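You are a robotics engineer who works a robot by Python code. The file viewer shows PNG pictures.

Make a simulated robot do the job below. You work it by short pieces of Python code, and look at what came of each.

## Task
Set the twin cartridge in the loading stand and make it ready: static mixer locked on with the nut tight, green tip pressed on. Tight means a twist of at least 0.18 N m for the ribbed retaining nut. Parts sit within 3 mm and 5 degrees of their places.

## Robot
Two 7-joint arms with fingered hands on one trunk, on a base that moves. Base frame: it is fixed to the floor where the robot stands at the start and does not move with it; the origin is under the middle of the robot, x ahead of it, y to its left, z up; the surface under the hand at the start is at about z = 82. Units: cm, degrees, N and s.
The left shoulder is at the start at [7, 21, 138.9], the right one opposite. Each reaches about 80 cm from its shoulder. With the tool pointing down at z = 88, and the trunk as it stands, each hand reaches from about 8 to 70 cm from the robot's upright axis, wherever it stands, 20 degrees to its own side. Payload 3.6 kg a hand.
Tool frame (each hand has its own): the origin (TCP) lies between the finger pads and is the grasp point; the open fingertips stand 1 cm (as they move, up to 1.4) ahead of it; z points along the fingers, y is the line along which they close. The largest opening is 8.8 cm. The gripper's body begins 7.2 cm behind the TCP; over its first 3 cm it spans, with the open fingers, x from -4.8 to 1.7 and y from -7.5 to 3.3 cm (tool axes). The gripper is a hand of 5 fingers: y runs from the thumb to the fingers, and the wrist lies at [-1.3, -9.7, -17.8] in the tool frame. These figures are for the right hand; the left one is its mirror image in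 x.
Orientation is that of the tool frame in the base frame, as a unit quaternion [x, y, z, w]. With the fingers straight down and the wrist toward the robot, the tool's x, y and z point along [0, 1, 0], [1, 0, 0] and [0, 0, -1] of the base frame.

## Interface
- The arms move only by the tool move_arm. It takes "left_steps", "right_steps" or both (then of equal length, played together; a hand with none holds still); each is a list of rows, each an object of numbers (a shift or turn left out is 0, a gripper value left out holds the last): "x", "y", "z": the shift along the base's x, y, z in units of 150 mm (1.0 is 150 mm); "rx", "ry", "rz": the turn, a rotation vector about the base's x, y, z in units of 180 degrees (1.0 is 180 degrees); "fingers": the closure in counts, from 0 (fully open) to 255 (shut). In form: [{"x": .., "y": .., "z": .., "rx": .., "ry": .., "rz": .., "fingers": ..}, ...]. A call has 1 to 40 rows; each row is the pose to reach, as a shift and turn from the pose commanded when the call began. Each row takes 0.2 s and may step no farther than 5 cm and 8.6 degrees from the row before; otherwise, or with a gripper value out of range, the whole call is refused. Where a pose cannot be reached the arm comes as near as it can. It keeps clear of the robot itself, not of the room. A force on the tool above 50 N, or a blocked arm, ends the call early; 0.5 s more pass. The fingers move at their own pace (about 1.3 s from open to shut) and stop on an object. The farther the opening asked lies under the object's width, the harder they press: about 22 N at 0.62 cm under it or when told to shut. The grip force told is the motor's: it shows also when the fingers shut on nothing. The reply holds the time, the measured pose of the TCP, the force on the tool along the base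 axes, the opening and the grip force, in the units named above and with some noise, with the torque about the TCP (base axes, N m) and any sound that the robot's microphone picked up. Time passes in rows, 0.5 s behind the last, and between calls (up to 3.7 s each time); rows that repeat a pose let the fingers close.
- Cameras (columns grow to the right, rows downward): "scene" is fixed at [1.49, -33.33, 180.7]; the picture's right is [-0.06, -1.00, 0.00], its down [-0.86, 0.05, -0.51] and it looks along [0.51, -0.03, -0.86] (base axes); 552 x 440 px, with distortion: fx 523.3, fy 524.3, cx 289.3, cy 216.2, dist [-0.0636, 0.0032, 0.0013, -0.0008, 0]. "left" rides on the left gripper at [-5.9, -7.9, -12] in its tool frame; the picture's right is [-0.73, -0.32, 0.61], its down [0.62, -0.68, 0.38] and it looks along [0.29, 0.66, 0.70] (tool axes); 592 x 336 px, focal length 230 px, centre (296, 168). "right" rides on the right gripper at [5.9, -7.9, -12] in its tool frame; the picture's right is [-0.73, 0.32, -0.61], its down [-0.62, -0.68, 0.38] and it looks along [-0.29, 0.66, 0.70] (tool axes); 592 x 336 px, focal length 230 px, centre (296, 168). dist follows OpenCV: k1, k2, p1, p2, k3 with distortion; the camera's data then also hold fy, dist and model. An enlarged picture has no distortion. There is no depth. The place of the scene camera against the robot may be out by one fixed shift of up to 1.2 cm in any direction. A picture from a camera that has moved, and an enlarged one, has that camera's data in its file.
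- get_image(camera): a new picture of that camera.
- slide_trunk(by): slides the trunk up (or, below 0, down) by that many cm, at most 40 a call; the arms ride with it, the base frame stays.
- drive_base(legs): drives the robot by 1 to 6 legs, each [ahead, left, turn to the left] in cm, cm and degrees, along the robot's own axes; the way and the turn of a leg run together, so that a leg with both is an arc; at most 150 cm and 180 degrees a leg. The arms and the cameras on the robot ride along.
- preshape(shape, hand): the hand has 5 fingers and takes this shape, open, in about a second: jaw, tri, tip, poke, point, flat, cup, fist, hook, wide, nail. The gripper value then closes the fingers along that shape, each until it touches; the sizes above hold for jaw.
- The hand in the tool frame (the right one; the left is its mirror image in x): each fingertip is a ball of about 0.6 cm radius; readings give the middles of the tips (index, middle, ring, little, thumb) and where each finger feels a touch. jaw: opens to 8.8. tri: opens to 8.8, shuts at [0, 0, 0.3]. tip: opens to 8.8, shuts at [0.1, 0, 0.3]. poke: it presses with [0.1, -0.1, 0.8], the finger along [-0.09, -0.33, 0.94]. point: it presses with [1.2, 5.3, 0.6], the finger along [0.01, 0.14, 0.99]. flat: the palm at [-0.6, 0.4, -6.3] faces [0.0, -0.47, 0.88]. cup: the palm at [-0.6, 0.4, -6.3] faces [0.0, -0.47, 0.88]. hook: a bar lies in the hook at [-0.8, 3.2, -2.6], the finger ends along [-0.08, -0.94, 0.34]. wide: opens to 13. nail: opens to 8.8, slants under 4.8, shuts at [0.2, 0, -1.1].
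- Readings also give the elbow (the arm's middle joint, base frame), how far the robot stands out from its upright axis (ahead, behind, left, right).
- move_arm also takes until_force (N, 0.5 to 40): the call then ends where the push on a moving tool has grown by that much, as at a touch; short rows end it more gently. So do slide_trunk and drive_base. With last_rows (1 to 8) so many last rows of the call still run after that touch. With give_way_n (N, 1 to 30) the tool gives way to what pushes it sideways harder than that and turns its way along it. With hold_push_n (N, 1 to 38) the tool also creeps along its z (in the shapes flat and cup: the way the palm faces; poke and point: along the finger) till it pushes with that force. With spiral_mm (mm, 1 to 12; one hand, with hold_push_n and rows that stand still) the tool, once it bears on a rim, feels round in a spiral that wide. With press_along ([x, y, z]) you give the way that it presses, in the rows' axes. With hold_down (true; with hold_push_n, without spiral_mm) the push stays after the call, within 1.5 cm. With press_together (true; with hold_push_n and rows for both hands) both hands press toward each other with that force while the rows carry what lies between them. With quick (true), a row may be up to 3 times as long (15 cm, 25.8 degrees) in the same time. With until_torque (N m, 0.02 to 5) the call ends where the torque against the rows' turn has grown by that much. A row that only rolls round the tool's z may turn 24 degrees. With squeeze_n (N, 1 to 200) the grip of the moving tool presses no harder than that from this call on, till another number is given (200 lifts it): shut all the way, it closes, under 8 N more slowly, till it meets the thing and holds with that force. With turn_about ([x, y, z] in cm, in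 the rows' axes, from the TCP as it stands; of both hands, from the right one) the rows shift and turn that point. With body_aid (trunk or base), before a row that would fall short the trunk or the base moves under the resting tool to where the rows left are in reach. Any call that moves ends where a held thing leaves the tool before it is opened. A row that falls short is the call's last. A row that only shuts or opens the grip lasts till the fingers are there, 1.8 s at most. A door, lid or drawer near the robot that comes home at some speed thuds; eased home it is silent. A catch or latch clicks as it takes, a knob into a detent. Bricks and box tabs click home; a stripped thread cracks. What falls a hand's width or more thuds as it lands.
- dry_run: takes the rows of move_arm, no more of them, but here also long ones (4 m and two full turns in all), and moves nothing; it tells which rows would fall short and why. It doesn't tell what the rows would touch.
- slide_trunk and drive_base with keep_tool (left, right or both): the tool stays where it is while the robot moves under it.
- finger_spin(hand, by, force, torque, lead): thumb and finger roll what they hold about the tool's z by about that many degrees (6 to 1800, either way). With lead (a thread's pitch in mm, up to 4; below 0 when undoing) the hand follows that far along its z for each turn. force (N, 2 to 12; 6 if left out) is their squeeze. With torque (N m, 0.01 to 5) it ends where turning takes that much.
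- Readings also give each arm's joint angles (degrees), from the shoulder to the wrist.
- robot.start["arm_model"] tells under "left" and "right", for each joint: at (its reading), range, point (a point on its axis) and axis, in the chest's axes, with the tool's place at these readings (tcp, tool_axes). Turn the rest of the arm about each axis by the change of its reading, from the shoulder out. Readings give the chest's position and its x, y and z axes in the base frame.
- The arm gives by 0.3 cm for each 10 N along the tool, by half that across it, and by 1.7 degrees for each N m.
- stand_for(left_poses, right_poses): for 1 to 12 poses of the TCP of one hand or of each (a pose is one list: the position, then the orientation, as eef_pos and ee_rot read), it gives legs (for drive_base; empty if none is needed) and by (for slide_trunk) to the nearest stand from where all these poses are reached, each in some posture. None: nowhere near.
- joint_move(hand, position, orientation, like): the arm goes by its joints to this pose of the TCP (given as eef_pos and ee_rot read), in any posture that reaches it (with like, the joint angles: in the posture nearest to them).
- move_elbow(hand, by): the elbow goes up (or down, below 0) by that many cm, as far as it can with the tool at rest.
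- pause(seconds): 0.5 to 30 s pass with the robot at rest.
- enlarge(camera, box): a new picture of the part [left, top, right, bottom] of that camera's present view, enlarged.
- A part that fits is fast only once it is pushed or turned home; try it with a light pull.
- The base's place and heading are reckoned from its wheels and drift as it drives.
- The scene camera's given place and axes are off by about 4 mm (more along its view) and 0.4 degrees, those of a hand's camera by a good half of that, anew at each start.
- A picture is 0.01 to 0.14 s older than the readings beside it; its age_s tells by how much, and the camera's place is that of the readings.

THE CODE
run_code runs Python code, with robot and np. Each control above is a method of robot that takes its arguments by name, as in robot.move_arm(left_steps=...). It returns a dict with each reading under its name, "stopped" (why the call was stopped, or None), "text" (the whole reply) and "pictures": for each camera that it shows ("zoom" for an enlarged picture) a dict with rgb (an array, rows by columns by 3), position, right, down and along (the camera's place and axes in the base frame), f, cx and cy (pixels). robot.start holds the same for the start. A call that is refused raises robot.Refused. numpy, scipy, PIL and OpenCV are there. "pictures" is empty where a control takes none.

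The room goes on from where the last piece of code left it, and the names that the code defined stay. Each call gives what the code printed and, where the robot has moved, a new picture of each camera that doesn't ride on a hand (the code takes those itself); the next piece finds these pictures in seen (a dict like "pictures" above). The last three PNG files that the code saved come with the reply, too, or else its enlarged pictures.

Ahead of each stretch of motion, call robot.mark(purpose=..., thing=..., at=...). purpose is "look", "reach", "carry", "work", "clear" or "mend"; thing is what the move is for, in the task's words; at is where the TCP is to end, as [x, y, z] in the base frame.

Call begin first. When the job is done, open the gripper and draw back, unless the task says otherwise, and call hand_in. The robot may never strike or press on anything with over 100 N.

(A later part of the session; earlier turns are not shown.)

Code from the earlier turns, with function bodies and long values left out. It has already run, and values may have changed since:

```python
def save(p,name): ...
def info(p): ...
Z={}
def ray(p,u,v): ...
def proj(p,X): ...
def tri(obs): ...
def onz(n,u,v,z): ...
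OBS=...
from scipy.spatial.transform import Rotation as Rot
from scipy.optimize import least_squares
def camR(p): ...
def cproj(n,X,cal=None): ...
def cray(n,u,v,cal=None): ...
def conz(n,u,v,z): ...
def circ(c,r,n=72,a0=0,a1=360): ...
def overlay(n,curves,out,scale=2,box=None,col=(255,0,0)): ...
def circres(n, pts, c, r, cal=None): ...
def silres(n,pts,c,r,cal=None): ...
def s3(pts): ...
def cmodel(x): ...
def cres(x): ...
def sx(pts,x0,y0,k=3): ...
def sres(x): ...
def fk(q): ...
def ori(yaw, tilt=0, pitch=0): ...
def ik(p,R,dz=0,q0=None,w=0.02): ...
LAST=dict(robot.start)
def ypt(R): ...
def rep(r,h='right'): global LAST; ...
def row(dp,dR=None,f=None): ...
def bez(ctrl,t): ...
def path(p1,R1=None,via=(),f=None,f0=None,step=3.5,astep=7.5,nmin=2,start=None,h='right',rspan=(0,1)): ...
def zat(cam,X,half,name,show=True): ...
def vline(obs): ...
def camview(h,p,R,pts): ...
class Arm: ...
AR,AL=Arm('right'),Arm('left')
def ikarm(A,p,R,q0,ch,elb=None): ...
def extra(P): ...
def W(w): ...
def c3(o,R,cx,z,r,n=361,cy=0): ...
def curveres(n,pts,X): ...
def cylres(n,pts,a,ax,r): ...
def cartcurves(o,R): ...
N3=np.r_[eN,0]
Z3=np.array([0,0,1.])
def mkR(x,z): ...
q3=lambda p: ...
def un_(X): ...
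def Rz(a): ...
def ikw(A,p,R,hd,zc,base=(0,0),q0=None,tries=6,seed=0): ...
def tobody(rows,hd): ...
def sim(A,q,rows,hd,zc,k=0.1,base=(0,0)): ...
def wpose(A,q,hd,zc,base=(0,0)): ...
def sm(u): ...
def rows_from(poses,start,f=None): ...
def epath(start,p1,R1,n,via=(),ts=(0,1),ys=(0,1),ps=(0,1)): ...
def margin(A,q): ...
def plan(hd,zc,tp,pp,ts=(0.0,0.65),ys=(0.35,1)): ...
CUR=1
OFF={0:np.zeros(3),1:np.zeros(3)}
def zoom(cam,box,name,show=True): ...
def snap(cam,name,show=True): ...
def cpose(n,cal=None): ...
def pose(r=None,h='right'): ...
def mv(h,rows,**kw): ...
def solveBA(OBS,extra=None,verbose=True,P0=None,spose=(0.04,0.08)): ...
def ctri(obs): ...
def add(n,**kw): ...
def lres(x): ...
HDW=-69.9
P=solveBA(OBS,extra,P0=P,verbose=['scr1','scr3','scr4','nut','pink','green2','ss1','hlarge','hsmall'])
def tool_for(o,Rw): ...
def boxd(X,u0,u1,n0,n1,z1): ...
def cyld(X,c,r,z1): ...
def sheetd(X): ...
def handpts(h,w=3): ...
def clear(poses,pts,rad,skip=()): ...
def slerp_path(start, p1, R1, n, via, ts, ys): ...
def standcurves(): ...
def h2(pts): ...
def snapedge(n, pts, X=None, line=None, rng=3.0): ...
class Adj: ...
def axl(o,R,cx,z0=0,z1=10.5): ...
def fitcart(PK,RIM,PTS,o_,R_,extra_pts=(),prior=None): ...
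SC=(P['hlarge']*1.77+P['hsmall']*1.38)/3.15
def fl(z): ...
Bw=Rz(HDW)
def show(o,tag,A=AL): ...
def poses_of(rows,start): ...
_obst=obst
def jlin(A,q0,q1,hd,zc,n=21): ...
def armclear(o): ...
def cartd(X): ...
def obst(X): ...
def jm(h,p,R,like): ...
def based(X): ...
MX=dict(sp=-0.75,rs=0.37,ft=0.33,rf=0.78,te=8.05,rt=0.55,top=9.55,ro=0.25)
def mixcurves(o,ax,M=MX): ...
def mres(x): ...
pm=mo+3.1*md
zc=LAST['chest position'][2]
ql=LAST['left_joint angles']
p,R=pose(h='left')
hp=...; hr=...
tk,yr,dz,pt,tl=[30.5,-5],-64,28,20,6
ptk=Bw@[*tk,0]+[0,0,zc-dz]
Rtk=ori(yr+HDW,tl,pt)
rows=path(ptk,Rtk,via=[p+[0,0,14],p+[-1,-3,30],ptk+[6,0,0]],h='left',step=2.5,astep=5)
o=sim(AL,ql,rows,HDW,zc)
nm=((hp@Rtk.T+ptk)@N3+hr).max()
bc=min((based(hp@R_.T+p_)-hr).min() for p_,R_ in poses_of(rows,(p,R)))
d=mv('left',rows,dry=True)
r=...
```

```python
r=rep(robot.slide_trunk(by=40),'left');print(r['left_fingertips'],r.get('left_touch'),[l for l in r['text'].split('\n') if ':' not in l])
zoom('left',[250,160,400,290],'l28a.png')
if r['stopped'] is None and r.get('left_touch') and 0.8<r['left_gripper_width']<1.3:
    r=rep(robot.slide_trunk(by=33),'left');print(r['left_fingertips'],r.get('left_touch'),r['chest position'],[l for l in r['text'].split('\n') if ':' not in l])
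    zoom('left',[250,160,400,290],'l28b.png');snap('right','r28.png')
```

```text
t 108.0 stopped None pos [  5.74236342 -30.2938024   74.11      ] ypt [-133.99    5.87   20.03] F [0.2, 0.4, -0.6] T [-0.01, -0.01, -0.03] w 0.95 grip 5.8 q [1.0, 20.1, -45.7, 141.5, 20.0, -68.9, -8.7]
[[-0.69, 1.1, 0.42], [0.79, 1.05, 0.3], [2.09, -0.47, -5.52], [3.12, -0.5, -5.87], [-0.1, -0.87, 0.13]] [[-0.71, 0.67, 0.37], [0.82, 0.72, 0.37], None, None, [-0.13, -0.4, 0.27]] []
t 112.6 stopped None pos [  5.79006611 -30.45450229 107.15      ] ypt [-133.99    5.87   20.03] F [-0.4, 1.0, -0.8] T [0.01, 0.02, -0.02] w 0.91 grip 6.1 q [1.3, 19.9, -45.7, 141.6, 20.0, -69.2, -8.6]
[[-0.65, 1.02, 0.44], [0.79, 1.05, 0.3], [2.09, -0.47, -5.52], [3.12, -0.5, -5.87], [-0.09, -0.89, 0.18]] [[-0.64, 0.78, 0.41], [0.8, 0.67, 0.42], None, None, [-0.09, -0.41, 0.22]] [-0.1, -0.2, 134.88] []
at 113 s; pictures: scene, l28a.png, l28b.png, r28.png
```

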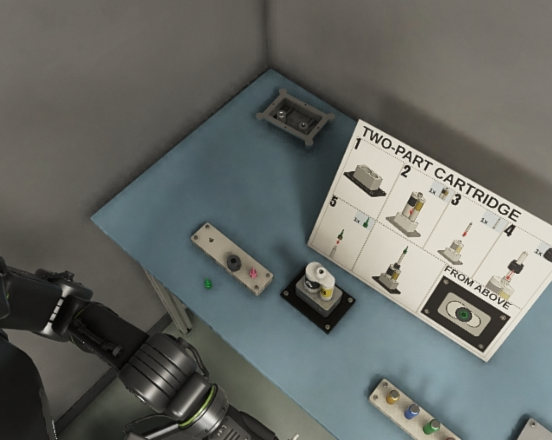

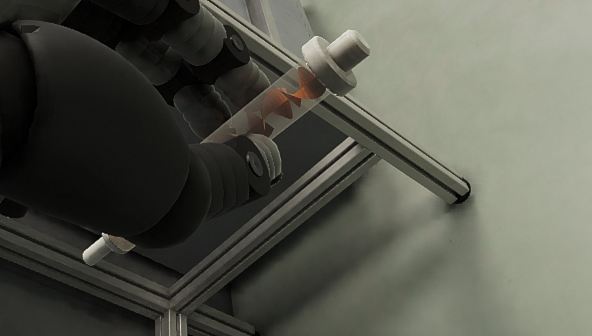

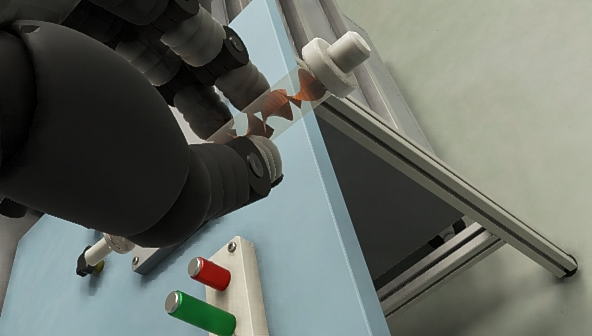

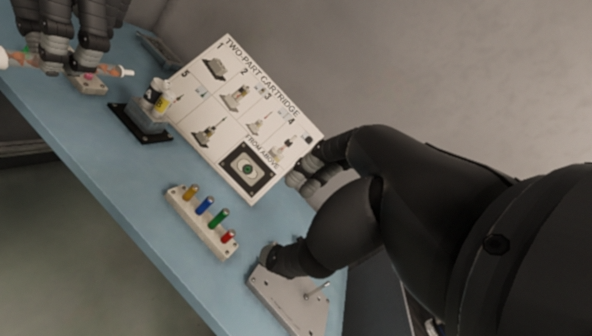

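```python
p,R=pose(h='left')
def mfit(n,spig,top,tube,flange,p,R,mid=(0,0.15,0.32)):
    def f(x):
        ax=np.array([1,x[3],x[4]]);ax/=np.linalg.norm(ax);o=x[:3];ow=p+R@o;aw=R@ax
        c=o+ax*(-o[0]/ax[0])
        return np.concatenate([cproj(n,ow+MX['sp']*aw)-spig,cproj(n,ow+MX['top']*aw)-top,cylres(n,tube,ow,aw,MX['rt']),cylres(n,flange,ow,aw,MX['rf']),(c[1:]-mid[1:])/0.07])
    s=least_squares(f,[-3.1,0.15,0.3,0,0]);print(np.round(s.x,3),np.round(s.fun,1));ax=np.array([1,s.x[3],s.x[4]]);return s.x[:3],ax/np.linalg.norm(ax)
mo_t,ma_t=mfit('l28b.png',[362,44],[87,262],[(300,67),(250,105),(328,97),(290,124)],[(310,41),(351,95)],p,R)
def mtool(o,yaw,ma_t,mo_t):
    R=ori(yaw,90);a=R@ma_t;v=np.cross(a,Z3);R=Rot.from_rotvec(v/np.linalg.norm(v)*np.arcsin(np.linalg.norm(v))).as_matrix()@R
    return o-R@mo_t,R
NK=np.array([SC[0],SC[1],95.3]);zc=LAST['chest position'][2]
YI=-115
pi_,Ri=mtool(NK+[0,0,0.85+2.0],YI,ma_t,mo_t);print(pi_,ypt(Ri))
rows=path(pi_,Ri,via=[[22,-44,108],pi_+[-3,0,6]],h='left',step=2.2,astep=5);o=sim(AL,LAST['left_joint angles'],rows,HDW,zc);show(o,'left');print(len(rows),clear(poses_of(rows,(p,R)),np.vstack([hp,[[-4,0,0]]]),np.r_[hr,0.5]))
pw=np.array([16,-53,102.]);Rw=ori(18,0,30);print(camview('right',pw,Rw,[NK,NK+[0,0,12],[46,-25,85],[43,-20,84]]))
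rows_r=path(pw,Rw,nmin=len(rows),via=[[0,-58,108]]);o2=sim(AR,LAST['right_joint angles'],rows_r,HDW,zc);show(o2,'right',AR)
hpr,hrr=handpts('right',4.5);dm=[]
for (pa,Ra),(pb,Rb) in zip(poses_of(rows,(p,R)),poses_of(rows_r,pose())):
    A_=hp@Ra.T+pa;B_=hpr@Rb.T+pb;dm.append((np.linalg.norm(A_[:,None]-B_[None],axis=2)-hr[:,None]-hrr[None]).min())
print(np.round(dm))
def both(rl,rr,dry=False,**kw):
    cv=lambda rows:[{k:float(v) for k,v in dict(a,**({'fingers':b['fingers']} if 'fingers' in b else {})).items()} for a,b in zip(tobody(rows,OFF[CUR][2]),rows)]
    if dry: return robot.dry_run(left_steps=cv(rl),right_steps=cv(rr))
    r=robot.move_arm(left_steps=cv(rl),right_steps=cv(rr),**kw);rep(r,'right');rep(r,'left');print([l for l in r['text'].split('\n') if ':' not in l or 'touch' in l]);return r
print(both(rows,rows_r,dry=True)['text'])
```

```text
[-3.094  0.056  0.368 -0.008  0.014] [-0.6 -0.8 -0.4 -0.6 -2.5 -0.5 -0.9 -2.8  1.7  1.5 -1.7  1.3]
[ 38.37279867 -41.30886881 101.23916373] [  94.23   89.06 -150.77]
left min margin 2 maxstep 7.0 q [  3.  31. -42. 104. -70. -51.   6.] elbow u,n,z [ 30. -32. 108.] max elbow u 30.81 wrist [  4. -20. 102.]
25 {'table': (11.1, 24, 0), 'tray': (12.4, 24, 0), 'nut': (15.0, 24, 0), 'pink': (12.5, 24, 0), 'green': (15.3, 24, 0), 'stand': (9.4, 24, 25), 'sheet': (14.3, 24, 25), 'wall': (42.9, 24, 1), 'cart': (1.2, 24, 25)}
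(array([  2. , -51.4, 108.4]), array([[245., 138.,  41.],
       [294.,  84.,  38.],
       [175., 115.,  57.],
       [145., 100.,  58.]]))
right min margin 10 maxstep 5.0 q [ 43.  23. -45.  65. 109. -64. -80.] elbow u,n,z [-37. -45. 115.] max elbow u -37.25 wrist [-40. -15. 113.]
[17. 17. 17. 17. 17. 17. 17. 17. 17. 17. 17. 17. 17. 16. 16. 16. 16. 16.
 16. 16. 16. 15. 15. 15. 15.]
every row is in reach
left fingertips at the last pose, as now bent (base frame): [[38.8, -41.7, 100.7], [38.7, -41.6, 102.1], [34.0, -37.9, 103.3], [33.7, -37.6, 104.2], [39.4, -39.8, 101.2]]
right fingertips at the last pose, as now bent (base frame): [[18.9, -51.0, 103.3], [19.3, -52.5, 103.3], [14.6, -55.5, 105.9], [14.6, -56.5, 106.3], [14.4, -53.4, 100.4]]
at 113 s; pictures: scene
```

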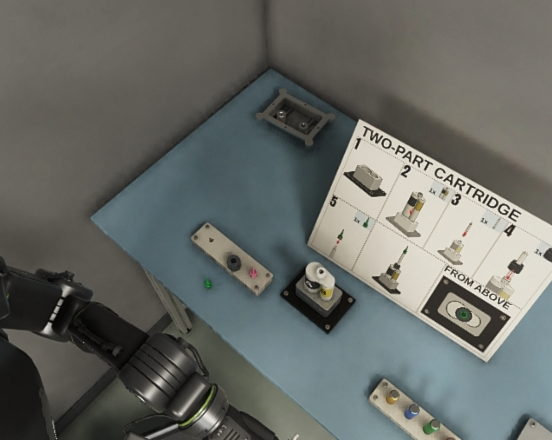

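```python
robot.mark(purpose='carry',thing='static mixer',at=[38.4,-41.3,98.4])
r=both(rows,rows_r);print(r['left_fingertips'])
zat('left',NK+[0,0,1.5],50,'l29.png');zat('right',NK+[0,0,5],42,'r29.png');zat('scene',NK+[0,0,4],35,'s29.png')
```

```text
t 118.8 stopped None pos [ 15.95994614 -52.87249819 102.11      ] ypt [18.19  0.18 30.19] F [0.5, 0.0, -0.4] T [-0.03, -0.01, 0.02] w 4.46 grip 0.0 q [39.6, 19.0, -35.0, 65.4, 99.5, -69.9, -78.3]
t 118.8 stopped None pos [ 38.22916219 -41.22033459 101.25      ] ypt [  86.39   89.01 -158.29] F [-0.4, 0.3, -0.4] T [-0.05, -0.01, -0.01] w 0.97 grip 6.5 q [3.0, 31.1, -43.1, 103.5, -71.0, -51.9, 7.3]
['left_touch: [[-0.74, 0.69, 0.38], [0.66, 0.7, 0.44], -, -, [-0.09, -0.38, 0.21]]']
[[-0.71, 1.09, 0.29], [0.74, 1.17, 0.29], [2.09, -0.47, -5.52], [3.12, -0.5, -5.87], [-0.05, -0.8, 0.06]]
at 119 s; pictures: scene, l29.png, r29.png, s29.png
```

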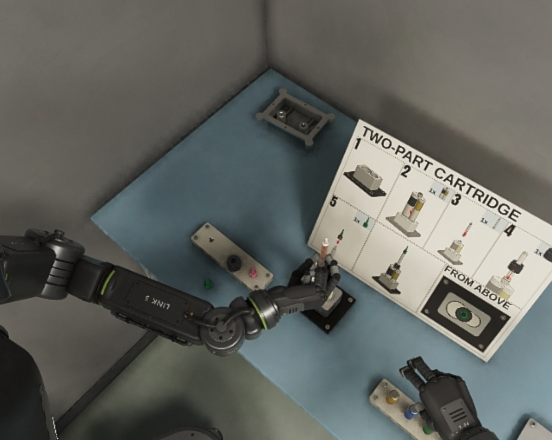

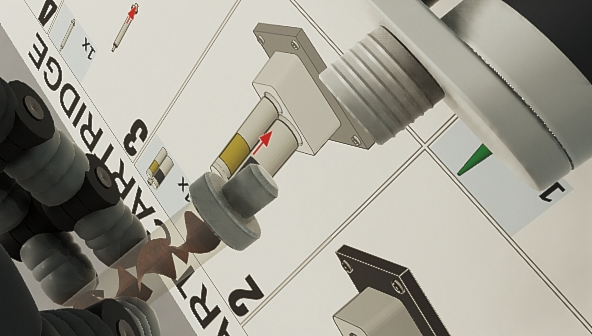

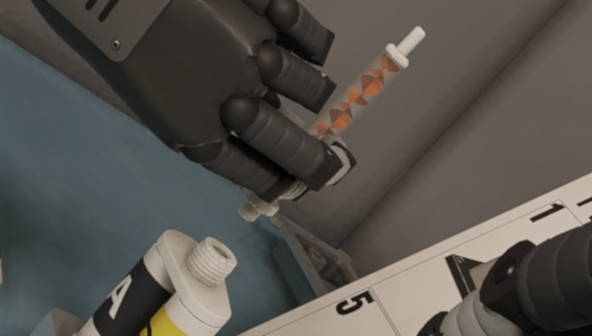

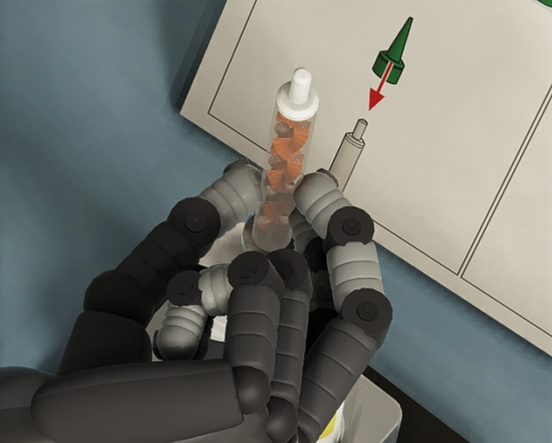

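```python
p,R=pose(h='left');mo=p+R@mo_t;ma=R@ma_t
zat('right',NK+[0,0,1.2],28,'r29b.png',show=False);zat('right',mo+8*ma,28,'r29t.png',show=False);zat('left',mo+8*ma,28,'l29t.png',show=False);zat('left',NK+[0,0,1.2],40,'l29b.png',show=False)
def neckcurves(): return [circ(NK,0.8,40),circ(NK,0.42,30),circ(NK-[0,0,1.4],0.85,40)]
overlay('r29b.png',mixcurves(mo,ma)+neckcurves(),'a.png',scale=3,box=[130,0,460,336]);overlay('l29b.png',mixcurves(mo,ma)+neckcurves(),'b.png')
print('spout pred',cproj('r29.png',mo+9.5*ma),cproj('s29.png',mo+9.5*ma),cproj('l29t.png',mo+9.5*ma));save(Z['l29t.png'],'c.png')
```

```text
spout pred [415.53934528  26.37812961] [289.03730729  81.15562904] [217.5134686  228.59690339]
at 119 s; pictures: a.png, b.png, c.png
```

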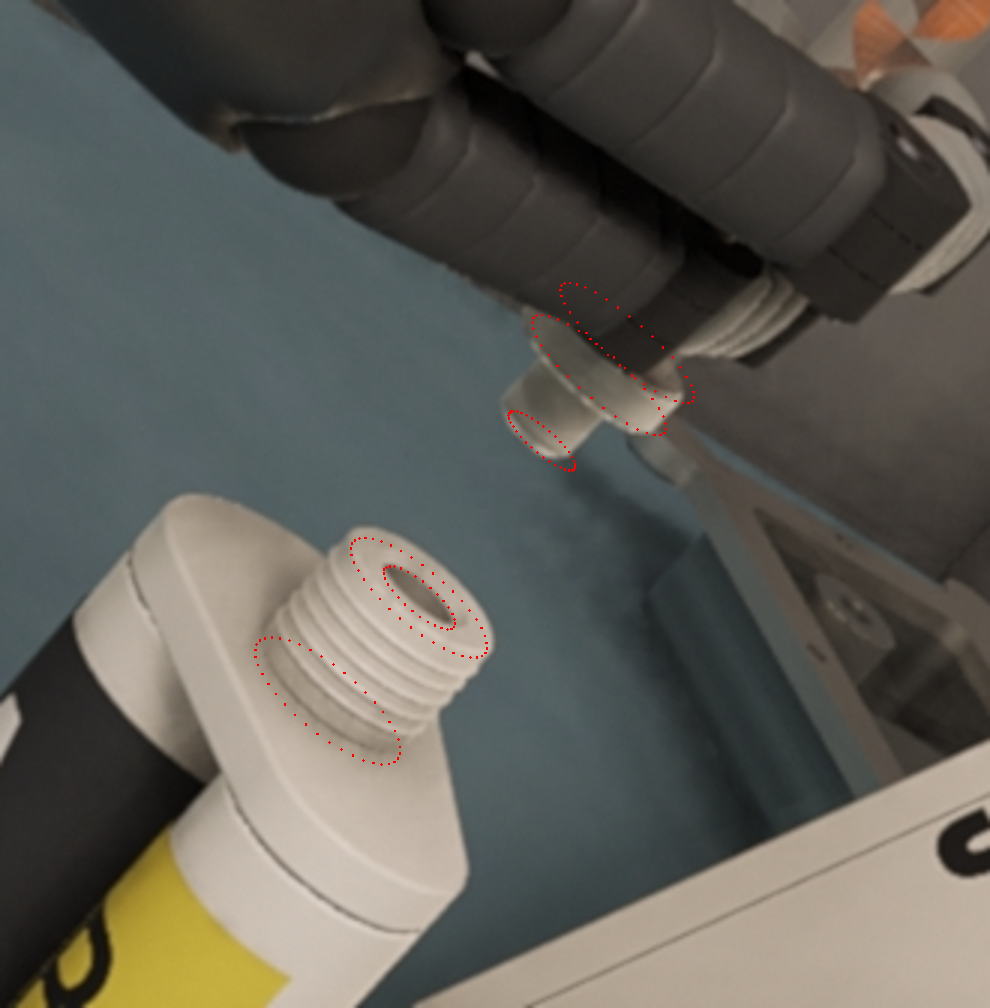

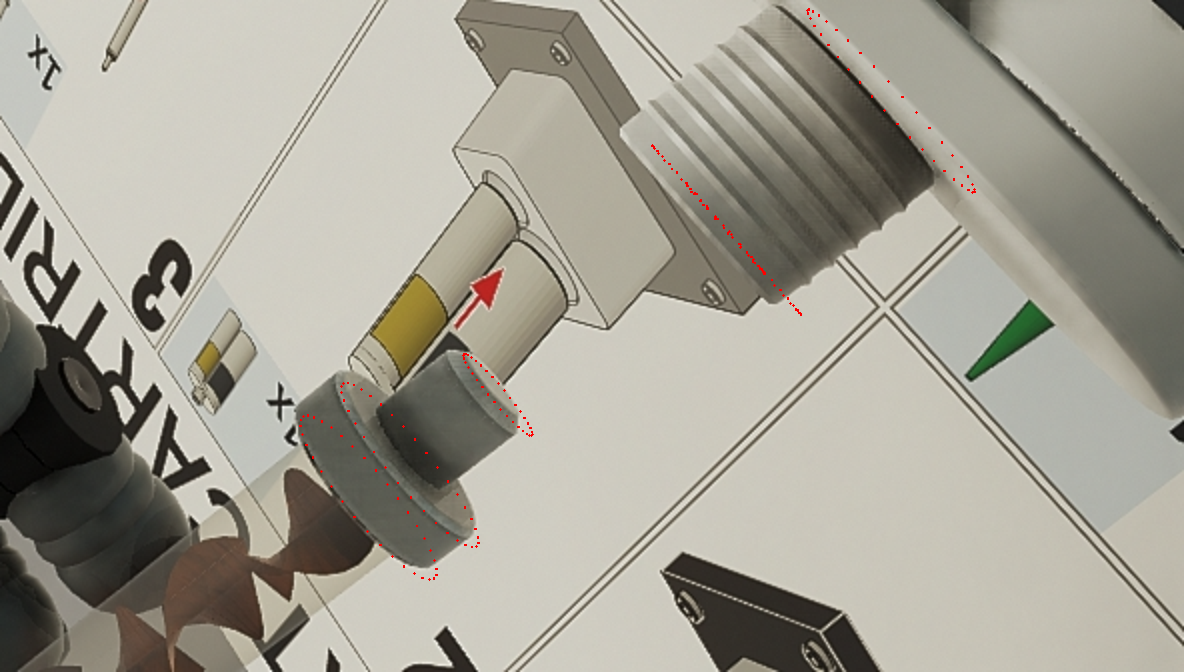

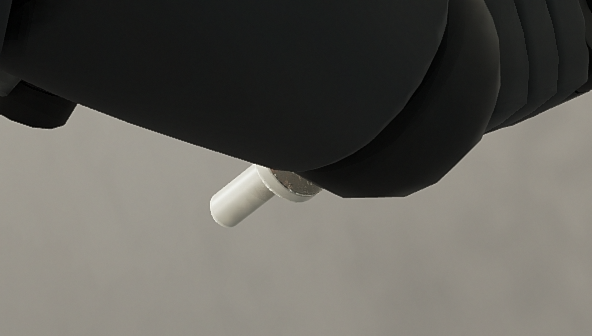

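```python
def tr(obs):
    X=ctri(obs);print(np.round(X,2),[np.round(cproj(n,X)-[u,v],1).tolist() for n,u,v in obs]);return X
nk=tr([('r29b.png',*q3([(422,591)])[0]-np.array([10,0])),('l29b.png',*h2([(693,218)])[0])])
sp=tr([('r29b.png',*q3([(528,433)])[0]-np.array([10,0])),('l29b.png',*h2([(491,389)])[0])])
so=tr([('r29.png',419,32),('l29t.png',220,214)]);so3=tr([('r29.png',419,32),('l29t.png',220,214),('s29.png',302,75)])
a=(so-sp)/np.linalg.norm(so-sp);print('offset',np.round(sp-nk,2),'len',np.linalg.norm(so-sp),'lean',np.degrees(a[:2]).round(2),'NK',NK)
```

```text
[ 38.51 -41.54  95.43] [[-0.2, 0.4], [-0.4, 0.7]]
[ 38.45 -41.32  97.31] [[-0.1, 0.2], [-0.2, 0.3]]
[ 38.57 -41.64 107.63] [[0.0, -0.8], [1.5, -1.8]]
[ 38.65 -41.69 107.68] [[2.2, -0.5], [4.5, -0.0], [-2.0, 2.9]]
offset [-0.06  0.22  1.87] len 10.326726939578613 lean [ 0.67 -1.76] NK [ 38.73301229 -41.51099236  95.3       ]
at 119 s; pictures: none, as the robot has not moved
```

```python
p,R=pose(h='left');sp_t=R.T@(sp-p);ma_t=R.T@a
def aim(pt_t,ax_t,target,h='left'):
    p,R=pose(h=h);a=R@ax_t;v=np.cross(a,Z3);s_=np.linalg.norm(v);R2=Rot.from_rotvec(v/max(s_,1e-9)*np.arcsin(s_)).as_matrix()@R
    return np.array(target)-R2@pt_t,R2
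p1,R1=aim(sp_t,ma_t,nk+[0,0,0.35])
r=mv('left',path(p1,R1,h='left',step=0.6,astep=1.2))
p,R=pose(h='left');spw=p+R@sp_t;print('pred offset',np.round(spw-nk,2),np.degrees((R@ma_t)[:2]).round(2))
NK0=NK.copy();NK=nk.copy()
zat('right',NK+[0,0,0.5],28,'r30b.png',show=False);zat('left',NK+[0,0,0.3],34,'l30b.png',show=False)
cv_=mixcurves(spw+0.85*R@ma_t,R@ma_t)+neckcurves()
overlay('r30b.png',cv_,'a.png',scale=4,box=[190,50,410,270]);overlay('l30b.png',cv_,'b.png')
```

```text
t 120.0 stopped None pos [ 38.43114733 -41.08321419  99.74      ] ypt [ 49.52  87.53 164.85] F [0.8, 0.7, -0.2] T [0.01, 0.01, -0.01] w 0.97 grip 5.9 q [3.1, 30.1, -44.2, 98.8, -77.3, -52.0, 13.9]
    ['left_touch: [[-0.65, 0.67, 0.39], [0.74, 0.68, 0.43], -, -, [-0.12, -0.42, 0.16]]']
pred offset [0.2  0.25 0.37] [-0.22 -0.22]
at 120 s; pictures: scene, a.png, b.png
```

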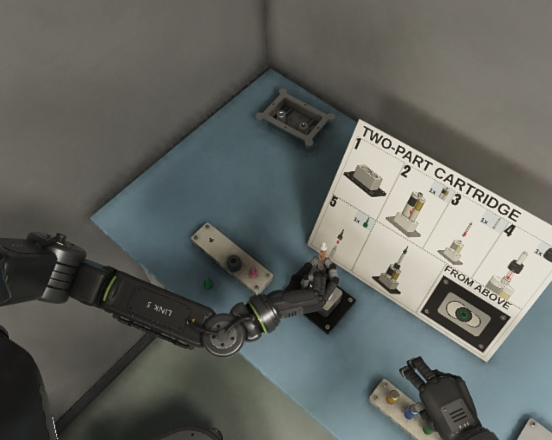

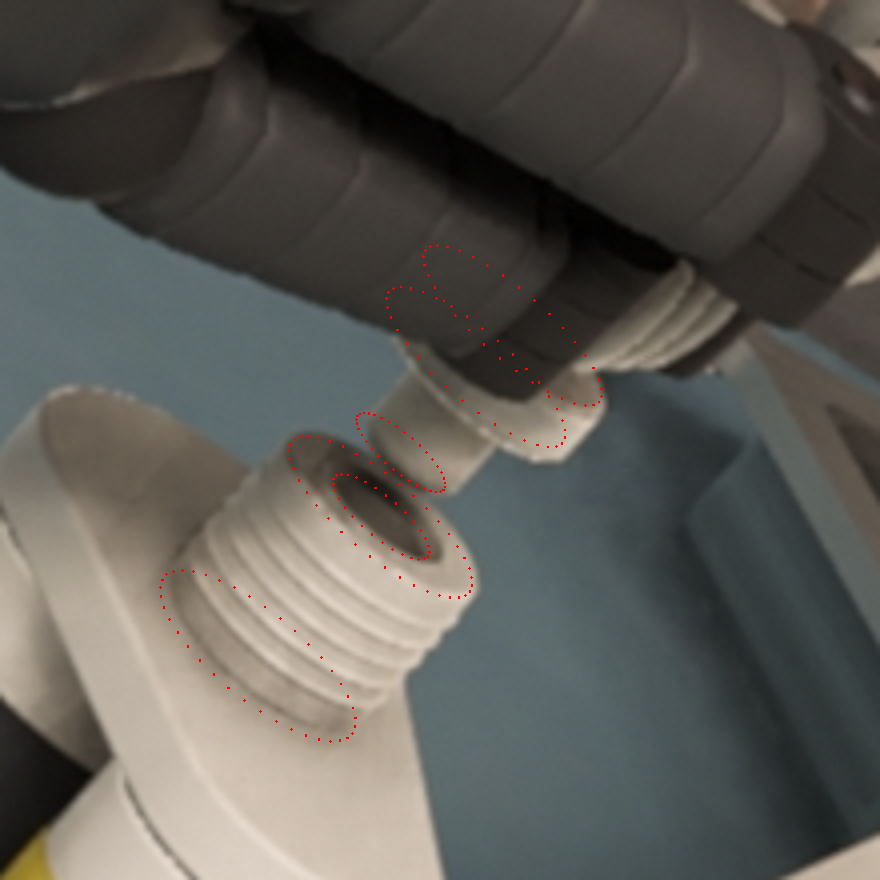

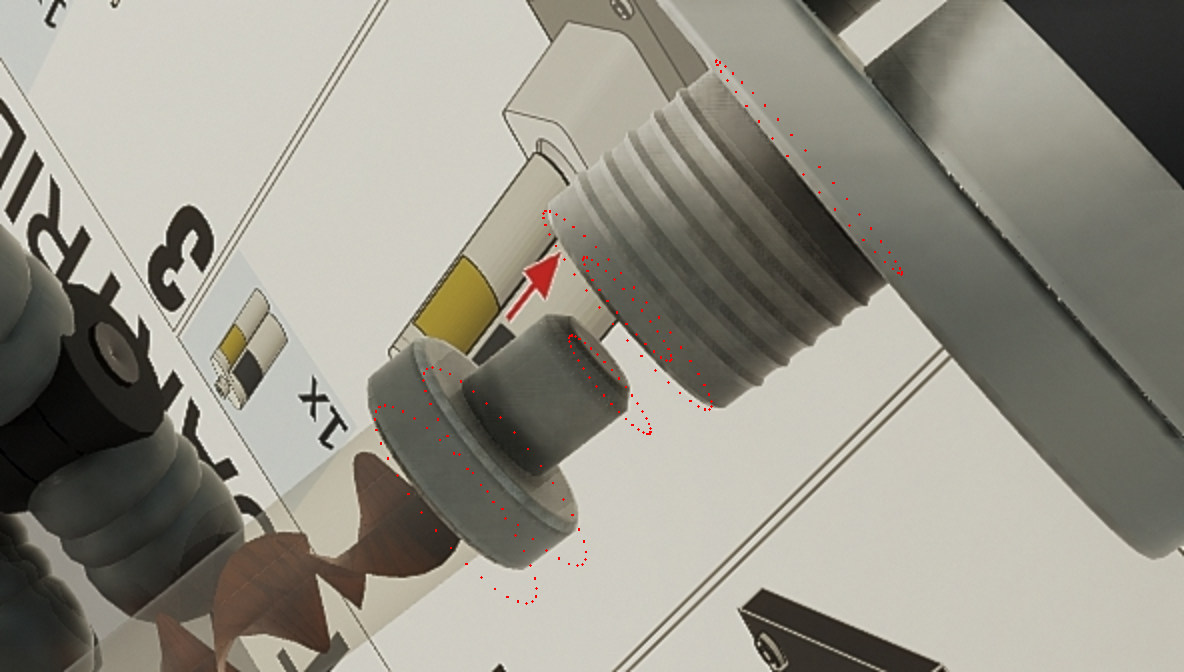

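```python
nk2=tr([('r30b.png',*sx([(386,515)],190,50,4)[0]),('l30b.png',*h2([(635,308)])[0])])
sp2=tr([('r30b.png',*sx([(408,463)],190,50,4)[0]),('l30b.png',*h2([(598,353)])[0])])
print(np.round(sp2-nk2,2))
# tool pose as the camera's own data give it
CT={}
for h,n in (('left','b0'),('right','b1')): pass
r0=robot.start
for h,n in (('left','l1.png'),('right','r1.png')):
    R_=Rot.from_quat(r0[h+'_ee_rot']).as_matrix();CT[h]=(R_.T@(np.array(Z[n]['position'])-r0[h+'_eef_pos']),R_.T@camR(Z[n]))
print(CT['left'][0],CT['right'][0])
def now(h='left',k=3):
    ps=[]
    for i in range(k):
        g=robot.get_image(camera=h)['pictures'][h];R_=camR(g)@CT[h][1].T;ps.append(np.array(g['position'])-R_@CT[h][0])
    f=OFF[CUR];B=Rz(f[2]);return B@np.mean(ps,0)+[f[0],f[1],0],B@R_
pn,Rn=now();print(pn,pose(h='left')[0],np.degrees(Rot.from_matrix(Rn@pose(h='left')[1].T).as_rotvec()))
```

```text
[ 38.56 -41.55  95.42] [[-0.4, 0.8], [-1.0, 1.8]]
[ 38.58 -41.43  95.78] [[-0.7, 1.5], [-1.8, 3.2]]
[0.02 0.13 0.36]
[ -5.87174382  -7.93537729 -12.06712111] [  6.00406071  -7.84406071 -12.02092203]
[ 38.30063855 -41.18036047  99.62380624] [ 38.43114733 -41.08321419  99.74      ] [-0.06829514  0.1353363   0.15589922]
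at 120 s; pictures: none, as the robot has not moved
```

```python
d=np.array([-0.02,-0.13,0])
rows=[row(d*min(1,i/2)+[0,0,-z]) for i,z in enumerate([0.05,0.12,0.25,0.4,0.55,0.7,0.85,1.0,1.12,1.24,1.36,1.48],1)]
r=mv('left',rows,until_force=3);print(now()[0],r['left_fingertips'])
zat('right',NK+[0,0,0.5],28,'r31b.png');zat('left',NK+[0,0,0.3],34,'l31b.png')
```

```text
t 123.0 stopped stopped in row 12 (left hand): the force on the tool changed by as much as was asked; the commanded pose now lies on the row's line, as far along as the tool got pos [ 38.39685256 -41.38275362  98.44      ] ypt [ 48.63  87.61 163.95] F [0.0, 0.8, 2.0] T [-0.03, 0.01, 0.02] w 0.98 grip 5.6 q [3.6, 29.2, -44.7, 95.8, -79.3, -51.8, 16.5]
    ['left_touch: [[-0.72, 0.7, 0.35], [0.73, 0.73, 0.4], -, -, [-0.13, -0.43, 0.26]]']
[ 38.20461023 -41.32633319  98.49097206] [[-0.71, 1.09, 0.29], [0.74, 1.17, 0.29], [2.09, -0.47, -5.52], [3.12, -0.5, -5.87], [-0.05, -0.8, 0.06]]
at 123 s; pictures: scene, r31b.png, l31b.png
```

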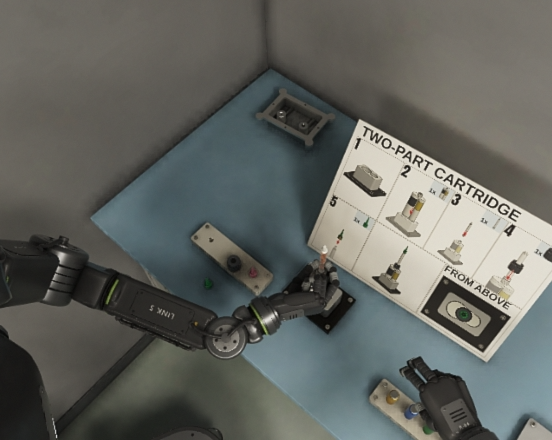

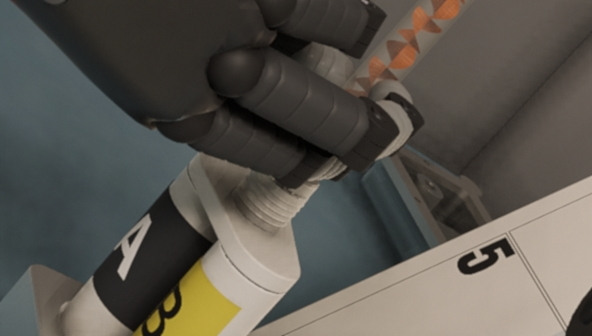

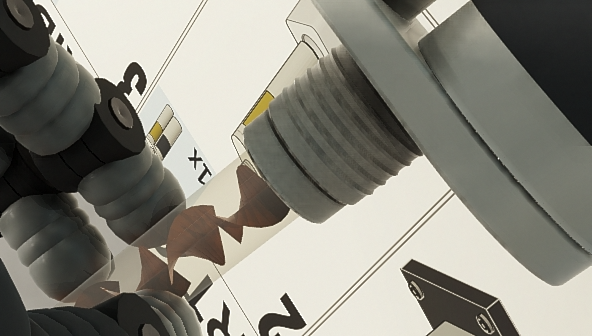

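```python
ql=np.array(LAST['left_joint angles']);p,R=pose(h='left');TN=-32
pn=np.array([P['nut'][0],P['nut'][1],85.3])
for zc_ in (134.9,128,140):
  print('zc',zc_)
  for tn in (-32,):
    st=wpose(AL,ql,HDW,zc_);rows=path(pn+[0,0,5],ori(-44,tn),via=[st[0]-8*R[:,2],[36,-28,106]],start=st,rspan=(0.15,1));o=sim(AL,ql,rows,HDW,zc_);show(o,' to nut');q=o[-1][0]
    st=wpose(AL,q,HDW,zc_);rows=path(NK+[0,0,12.5],ori(-44,tn),via=[pn+[0,0,25]],start=st);o=sim(AL,q,rows,HDW,zc_);show(o,' over');q=o[-1][0]
    st=wpose(AL,q,HDW,zc_);rows=path(NK+[0,0,0],ori(-44,tn),start=st,step=1);o=sim(AL,q,rows,HDW,zc_);show(o,' down');q=o[-1][0]
    st=wpose(AL,q,HDW,zc_)
    for sg in (1,-1):
        po=[(st[0],Rz(sg*a)@st[1]) for a in range(5,125,5)]
        try:
            out=[];qq=q;s0=st
            for x in po:
                oo=sim(AL,qq,rows_from([x],s0),HDW,zc_);qq=oo[-1][0];s0=x;out.append(oo[-1])
                if margin(AL,qq)<1 or qq[3]<15: break
            print('   dir',sg,'to yaw',-44+sg*5*len(out),np.round(out[-1][0]),[(-44+sg*5*(i+1),round(margin(AL,x[0])),round(x[0][5])) for i,x in enumerate(out)][1::3],un_(out[-1][1][3]).round())
        except Exception as ex: print('fail')
```

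```text
zc 134.9
 to nut min margin 14 maxstep 8.0 q [-30.  46.   2. 107.  39. -26.  50.] elbow u,n,z [ 42. -39. 115.] max elbow u 42.35 wrist [ 27. -16. 105.]
 over min margin 14 maxstep 11.0 q [ 16.  48. -23. 120.  30. -67.  77.] elbow u,n,z [ 35. -24. 115.] max elbow u 43.97 wrist [ 10. -10. 122.]
 down min margin 15 maxstep 2.0 q [ 11.  45. -34. 105.  18. -46.  82.] elbow u,n,z [ 35. -26. 113.] max elbow u 35.75 wrist [ 10. -10. 110.]
   dir 1 to yaw 36 [ 12. -22.   3.  89. -67. -81. 114.] [(-34, 26, -55), (-19, 14, -67), (-4, 4, -77), (11, 3, -78), (26, 3, -78)] [  5. -38. 108.]
   dir -1 to yaw -139 [ 58.  29. -71.  34. 118. -83. -66.] [(-54, 42, -38), (-69, 49, -28), (-84, 49, -32), (-99, 34, -47), (-114, 18, -63), (-129, 5, -76)] [ 19. -14. 121.]
zc 128
 to nut min margin 4 maxstep 8.0 q [-28.  29.  21. 119.  46. -51.  31.] elbow u,n,z [ 37. -43. 103.] max elbow u 37.44 wrist [ 27. -16. 105.]
 over min margin 9 maxstep 15.0 q [ 31.  57. -31. 125.  39. -71.  85.] elbow u,n,z [ 36. -20. 114.] max elbow u 42.04 wrist [ 10. -10. 122.]
 down min margin 11 maxstep 2.0 q [ 27.  58. -48. 115.  23. -52.  95.] elbow u,n,z [ 37. -21. 113.] max elbow u 37.6 wrist [ 10. -10. 110.]
   dir 1 to yaw -14 [ 24.  45. -46. 117.   4. -83. 118.] [(-34, 19, -62), (-19, 3, -78)] [ 32. -22. 108.]
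   dir -1 to yaw -139 [ 64.  39. -75.  52. 123. -82. -55.] [(-54, 33, -42), (-69, 40, -32), (-84, 47, -34), (-99, 33, -48), (-114, 18, -63), (-129, 6, -75)] [ 24. -13. 117.]
zc 140
 to nut min margin 22 maxstep 7.0 q [-23.  50. -13.  96.  26. -15.  66.] elbow u,n,z [ 42. -36. 120.] max elbow u 42.07 wrist [ 27. -16. 105.]
 over min margin 21 maxstep 10.0 q [ 11.  45. -24. 115.  25. -59.  76.] elbow u,n,z [ 35. -26. 118.] max elbow u 45.02 wrist [ 10. -10. 122.]
 down min margin 22 maxstep 2.0 q [  8.  38. -31.  96.  15. -40.  76.] elbow u,n,z [ 32. -28. 116.] max elbow u 34.76 wrist [ 10. -10. 110.]
   dir 1 to yaw 41 [ 14. -21.   4.  76. -68. -80. 127.] [(-34, 34, -47), (-19, 24, -57), (-4, 16, -65), (11, 10, -71), (26, 6, -75), (41, 1, -80)] [  5. -37. 113.]
   dir -1 to yaw -134 [ 61.  11. -63.  -6. 112. -87. -85.] [(-54, 49, -32), (-69, 58, -21), (-84, 54, -27), (-99, 36, -45), (-114, 19, -62), (-129, 4, -77)] [ 10. -15. 126.]
at 123 s; pictures: none, as the robot has not moved
```

```python
zc=LAST['chest position'][2]
def obst(X):
    d=_obst(X);d['cart']=cartd(X);d['mixer']=cyld(X,NK,0.55,105.0);return d
def tripts(w):
    L=[([5.9,-7.9,-12],2.0),([-1.3,-9.7,-17.8],5.5),([-1.3,-6.4,-13.4],4.5),([-1.4,-3,-9],3.4),([0,-w/2-0.5,0.3],0.6),([0,-w/2-1.45,-0.9],0.8),([0,-w/2-2,-4],1.0),([0.3,-3,-6],1.7)]
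    for x in (0.7,-0.7): L+=[([x,w/2+0.5,0.3],0.6),([x,w/2+1.6,-0.7],0.7),([x*1.2+0.3,w/2+2.9,-2.6],0.8),([x*1.1+0.4,2.4,-6.5],1.0)]
    for x,z in ((-2.1,0),(-3.3,-0.7)): L+=[([x,-0.6,-4.7+z],0.6),([x,0.3,-3.2+z],0.7),([x-0.2,2.4,-3.2+z],0.8)]
    return np.array([l[0] for l in L])*[-1,1,1],np.array([l[1] for l in L])
for yn in (-25,-10,5):
    Rn_=ori(yn,TN);tgt=pn+[0,0,4.5]
    rows=path(tgt,Rn_,via=[p-7*R[:,2],p-10*R[:,2]+[0,2,1],tgt+[-6,-3,12],tgt+[0,0,5]],h='left',rspan=(0.13,0.92),step=2.5,astep=7)
    o=sim(AL,ql,rows,HDW,zc);show(o,'to nut %d n=%d'%(yn,len(rows)));po=poses_of(rows,(p,R))
    print('  ',{k:v for k,v in clear(po,*tripts(4.0)).items() if v[0]<6},[clear([x],*tripts(4.0))['mixer'][0] for x in po[:12]])
    q=o[-1][0];st=wpose(AL,q,HDW,zc);o=sim(AL,q,path(pn,Rn_,start=st,step=1),HDW,zc);show(o,'  pick');print('  ',{k:v for k,v in clear([(pn,Rn_)],*tripts(4.0)).items() if v[0]<6})
    q=o[-1][0];st=wpose(AL,q,HDW,zc);rows=path(NK+[0,0,12.0],ori(-60,TN),via=[pn+[0,0,14],pn+[-2,-5,27],NK+[0,0,16]],start=st);o=sim(AL,q,rows,HDW,zc);show(o,'  over')
```

```text
to nut -25 n=35 min margin 16 maxstep 7.0 q [-28.  22.  12. 112.  16. -40.  59.] elbow u,n,z [ 35. -46. 109.] max elbow u 34.96 wrist [ 24. -19. 104.]
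   {'tray': (4.6, 34, 12), 'nut': (2.6, 34, 12), 'pink': (4.0, 34, 4), 'green': (4.6, 34, 5), 'cart': (2.3, 1, 8), 'mixer': (1.2, 0, 12)} [1.2, 1.3, 1.3, 1.4, 1.6, 2.0, 2.5, 3.1, 3.7, 4.2, 4.5, 4.8]
  pick min margin 33 maxstep 2.0 q [-26.  20.   9. 102.  14. -32.  57.] elbow u,n,z [ 33. -45. 108.] max elbow u 34.43 wrist [ 24. -19. 100.]
   {'table': (2.0, 0, 12), 'tray': (0.1, 0, 12), 'nut': (0.5, 0, 4), 'pink': (3.6, 0, 8), 'green': (2.0, 0, 6)}
  over min margin 17 maxstep 10.0 q [ 17.  50. -21. 114.  48. -58.  55.] elbow u,n,z [ 36. -24. 116.] max elbow u 41.44 wrist [ 13.  -7. 122.]
to nut -10 n=36 min margin 18 maxstep 6.0 q [-26.  11.  12. 114.  -4. -46.  72.] elbow u,n,z [ 29. -48. 107.] max elbow u 29.48 wrist [ 20. -20. 104.]
   {'tray': (4.6, 35, 12), 'nut': (2.6, 35, 12), 'pink': (3.4, 35, 4), 'green': (5.1, 34, 5), 'cart': (2.3, 1, 8), 'mixer': (1.2, 0, 12)} [1.2, 1.3, 1.3, 1.4, 1.6, 1.9, 2.4, 3.0, 3.5, 4.0, 4.4, 4.7]
  pick min margin 30 maxstep 2.0 q [-24.  10.  11. 104.  -7. -38.  74.] elbow u,n,z [ 28. -47. 106.] max elbow u 29.45 wrist [ 20. -20. 100.]
   {'table': (2.0, 0, 12), 'tray': (0.1, 0, 12), 'nut': (0.5, 0, 4), 'pink': (3.0, 0, 4), 'green': (2.4, 0, 6)}
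  over min margin 15 maxstep 10.0 q [ 17.  50. -22. 114.  48. -57.  55.] elbow u,n,z [ 36. -23. 116.] max elbow u 40.82 wrist [ 13.  -7. 122.]
to nut 5 n=37 min margin 20 maxstep 6.0 q [-23.   4.  10. 115. -21. -54.  87.] elbow u,n,z [ 26. -48. 106.] max elbow u 29.04 wrist [ 17. -20. 104.]
   {'tray': (4.6, 36, 12), 'nut': (2.6, 36, 12), 'pink': (2.8, 35, 4), 'green': (5.3, 36, 20), 'cart': (2.3, 1, 8), 'mixer': (1.2, 0, 12)} [1.2, 1.2, 1.3, 1.4, 1.5, 1.8, 2.3, 2.8, 3.4, 3.9, 4.3, 4.6]
  pick min margin 27 maxstep 2.0 q [-22.   5.   9. 105. -26. -47.  94.] elbow u,n,z [ 25. -48. 106.] max elbow u 25.59 wrist [ 17. -20. 100.]
   {'table': (2.0, 0, 12), 'tray': (0.1, 0, 12), 'nut': (0.5, 0, 4), 'pink': (2.3, 0, 4), 'green': (2.1, 0, 20)}
  over min margin 13 maxstep 10.0 q [ 17.  51. -22. 114.  48. -57.  55.] elbow u,n,z [ 36. -23. 117.] max elbow u 40.3 wrist [ 13.  -7. 122.]
at 123 s; pictures: none, as the robot has not moved
```

```python
YN=-15;Rn_=ori(YN,TN);tgt=pn+[0,0,4.5]
robot.mark(purpose='clear',thing='static mixer',at=(p-5*R[:,2]).round(1).tolist())
r=mv('left',[row([0,0,0.03],f=W(1.6)),row([0,0,0.06],f=W(2.8)),row([0,0,0.1],f=W(4.2))])
zat('right',NK+[0,0,4],42,'r32.png')
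p,R=pose(h='left')
rows=path(tgt,Rn_,via=[p-7*R[:,2],p-10*R[:,2]+[0,2,1],tgt+[-6,-3,12],tgt+[0,0,5]],h='left',rspan=(0.13,0.92),step=2.8,astep=8.2)
if r['left_gripper_width']>3.8:
    robot.mark(purpose='reach',thing='ribbed retaining nut',at=pn.round(1).tolist())
    r=mv('left',rows);print(r['left_elbow'],r['left_fingertips'])
zat('left',P['nut'],60,'l33.png');zat('right',P['nut']+[0,0,1.5],30,'r33.png')
```

```text
t 125.2 stopped None pos [ 38.27700814 -41.3710355   98.64      ] ypt [ 48.63  87.61 163.95] F [0.2, 0.6, -0.5] T [0.0, -0.03, 0.01] w 4.08 grip 0.0 q [3.5, 29.2, -44.7, 96.2, -79.2, -51.9, 16.2]
    []
t 131.6 stopped None pos [ 46.20159765 -25.05288975  89.86      ] ypt [-14.64 -31.69  -0.38] F [0.4, 0.7, -0.2] T [-0.01, -0.01, -0.03] w 4.08 grip 0.1 q [-28.2, 24.1, 5.9, 113.4, -1.5, -44.2, 82.2]
    []
[30.11, 15.44, 109.35] [[-0.73, 2.73, 0.42], [0.67, 2.74, 0.29], [2.16, -0.52, -4.64], [3.09, -0.73, -5.21], [0.0, -2.75, 0.29]]
at 132 s; pictures: scene, r32.png, l33.png, r33.png
```

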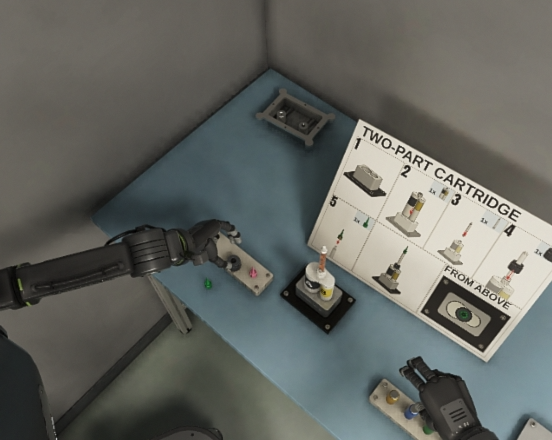

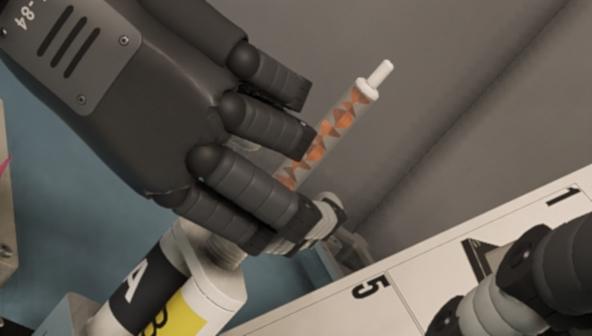

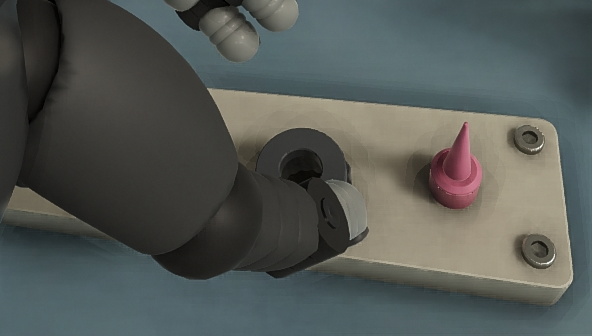

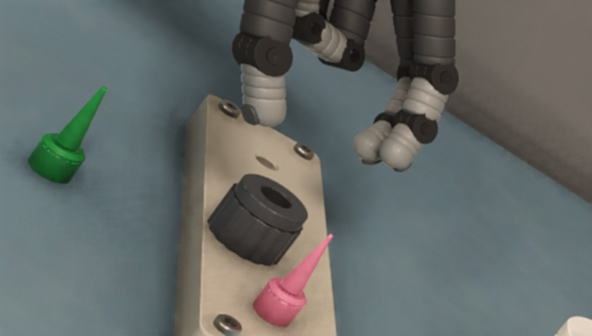

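```python
add('l33.png',scr4=(529,138),scr3=(538,250),pink=(465,123),nut=(300,166))
add('r33.png',scr1=(229,108),scr2=(303,150),scr3=(227,324),pink=(331,235),nut=(276,197),green2=(104,87))
P=solveBA(OBS,extra,P0=P,verbose=['scr3','nut','pink','green2','hlarge','hsmall'])
print('nut by this view',conz('l33.png',300,166,P['nut'][2]));print(now()[0],pose(h='left')[0])
c_=np.array([*conz('l33.png',300,166,P['nut'][2])[:2],85.12]);pn=c_-0.3*Rn_[:,2]
r=mv('left',path(pn,Rn_,via=[pn+[0,0,2]],h='left',start=now(),step=1.2,f=W(3.8),f0=W(4.2)));print(pn,now()[0],r['left_fingertips'])
zat('left',P['nut'],50,'l34.png');zat('right',P['nut']+[0,0,0],28,'r34.png')
```

```text
cost 38.7 {'scene': [0.52, 0.72, -0.49, -0.15, -0.01, 0.25], 'left': [-0.06, -0.05, -0.03, -0.15, -0.09, -0.08], 'right': [-0.07, -0.15, -0.09, 0.17, 0.22, 0.05]} {1: [0.09, -0.08, -0.79]} sd off [0.08 0.1  0.11]
  ['r1.png', 'r2.png', 'r4.png', 'rb.png', 'rs.png'] [-0.02 -0.02 -0.01  0.07 -0.01  0.03]
  ['l3s.png', 'l3t.png'] [-0.   -0.    0.    0.01 -0.04 -0.03]
nut [ 46.22 -25.14  86.21] sd [0.07 0.07 0.08] [[-0.4, 0.2], [1.3, 0.9], [0.4, -0.3], [0.5, -0.2], [0.7, -0.3], [-0.2, -1.9], [-1.9, -1.9], [-0.0, 1.6], [-0.6, -0.6]]
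pink [ 43.94 -28.94  87.84] sd [0.07 0.07 0.08] [[-1.0, 0.3], [-0.3, 0.6], [0.4, -0.8], [-1.1, -0.3], [-1.3, -0.5], [-0.3, -0.6], [-0.1, 0.8], [0.3, -0.5], [-0.7, 0.3]]
scr3 [ 41.21 -29.42  84.06] sd [0.07 0.08 0.08] [[0.0, -0.3], [0.5, -0.0], [-0.7, 0.3], [-0.1, -0.1], [0.7, 2.0], [0.1, 0.7], [-0.6, -1.1], [1.6, 0.1]]
hsmall [ 37.52 -42.78  87.32] sd [0.08 0.09 0.09] [[0.0, -0.2], [0.0, 0.3], [-0.0, 0.0], [-0.1, -0.1]]
hlarge [ 39.68 -40.5   87.32] sd [0.08 0.08 0.09] [[0.4, -0.8], [0.6, -1.0], [0.2, 0.6], [-0.7, 0.5]]
green2 [ 42.89 -19.72  86.08] sd [0.07 0.08 0.09] [[-0.1, -0.7], [-0.1, -0.1], [0.1, -0.2], [0.2, 0.1], [-0.4, 0.6]]
nut by this view [ 46.22441635 -25.18407761  86.213458  ]
[ 46.16849188 -25.25939249  89.7482269 ] [ 46.23668219 -25.03667979  89.86      ]
t 133.1 stopped None pos [ 46.40721864 -24.99903249  85.48      ] ypt [-14.69 -32.03  -0.15] F [0.6, -0.8, 0.1] T [0.04, 0.01, 0.0] w 3.85 grip 0.0 q [-26.4, 22.0, 4.0, 104.1, -5.6, -35.9, 84.1]
    []
[ 46.26556231 -25.0305188   85.37441443] [ 46.30391142 -25.00983886  85.36052773] [[-0.67, 2.47, 0.4], [0.66, 2.47, 0.29], [2.16, -0.52, -4.64], [3.09, -0.73, -5.21], [0.01, -2.58, 0.28]]
at 133 s; pictures: scene, l34.png, r34.png
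```

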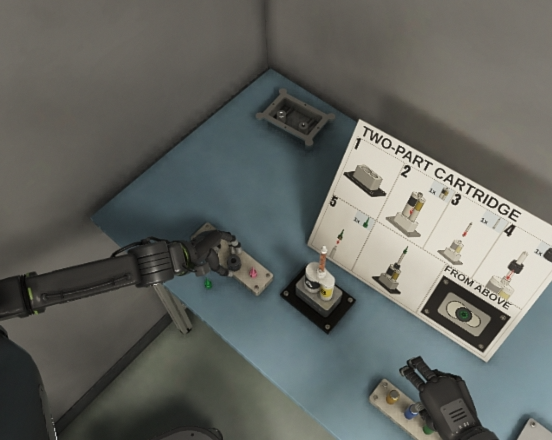

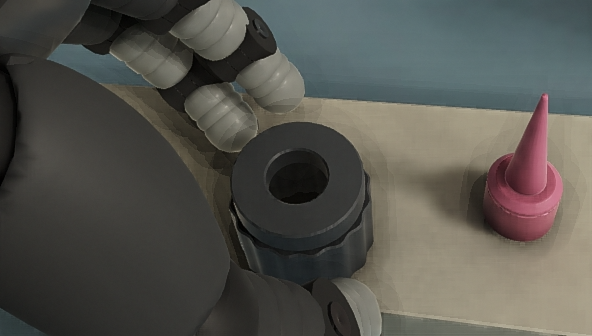

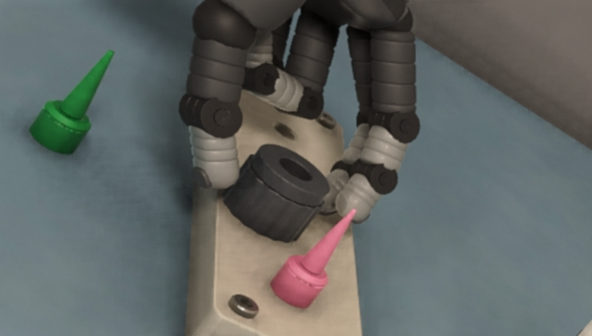

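```python
r=mv('left',[row([0,0,0],f=W(3.1)),row([0,0,0],f=W(2.0)),row([0,0,0],f=255),row([0,0,0])],squeeze_n=6);print(r['left_fingertips'])
zoom('left',[245,150,365,270],'l35a.png')
if r.get('left_touch') and 2.2<r['left_gripper_width']<3.1:
    robot.mark(purpose='carry',thing='ribbed retaining nut',at=[38.6,-41.5,95.8])
    r=mv('left',[row([0,0,z]) for z in (0.2,0.6,1.0)]);print(r['left_fingertips'])
zoom('left',[245,150,365,270],'l35b.png');zat('right',P['nut']+[0,0,0],28,'r35.png')
```

```text
t 135.1 stopped None pos [ 46.39791044 -24.94889909  85.47      ] ypt [-14.93 -32.01   0.08] F [0.1, -0.2, -0.4] T [0.0, -0.03, 0.01] w 2.39 grip 5.8 q [-26.5, 22.0, 4.0, 104.1, -5.7, -35.9, 84.1]
    ['left_mean force: [0.08, -0.28, -0.21]', 'left_touch: [[-0.72, 1.44, 0.4], [0.45, 1.39, 0.36], -, -, [0.05, -1.23, 0.22]]']
[[-0.64, 1.83, 0.26], [0.68, 1.64, 0.37], [2.04, -0.59, -5.22], [3.0, -0.77, -5.68], [-0.01, -1.73, 0.18]]
t 136.1 stopped None pos [ 46.5298324  -24.81070865  86.26      ] ypt [-14.93 -32.01   0.08] F [0.6, -0.6, 1.0] T [0.01, 0.02, -0.04] w 2.3 grip 5.7 q [-27.2, 22.6, 4.5, 106.2, -4.8, -37.4, 83.9]
    ['left_touch: [[-0.65, 1.43, 0.39], [0.49, 1.33, 0.33], -, -, [-0.09, -1.28, 0.3]]']
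[[-0.64, 1.83, 0.26], [0.68, 1.64, 0.37], [2.13, -0.43, -5.48], [3.11, -0.47, -5.93], [-0.12, -1.78, 0.24]]
at 136 s; pictures: scene, l35a.png, l35b.png, r35.png
```

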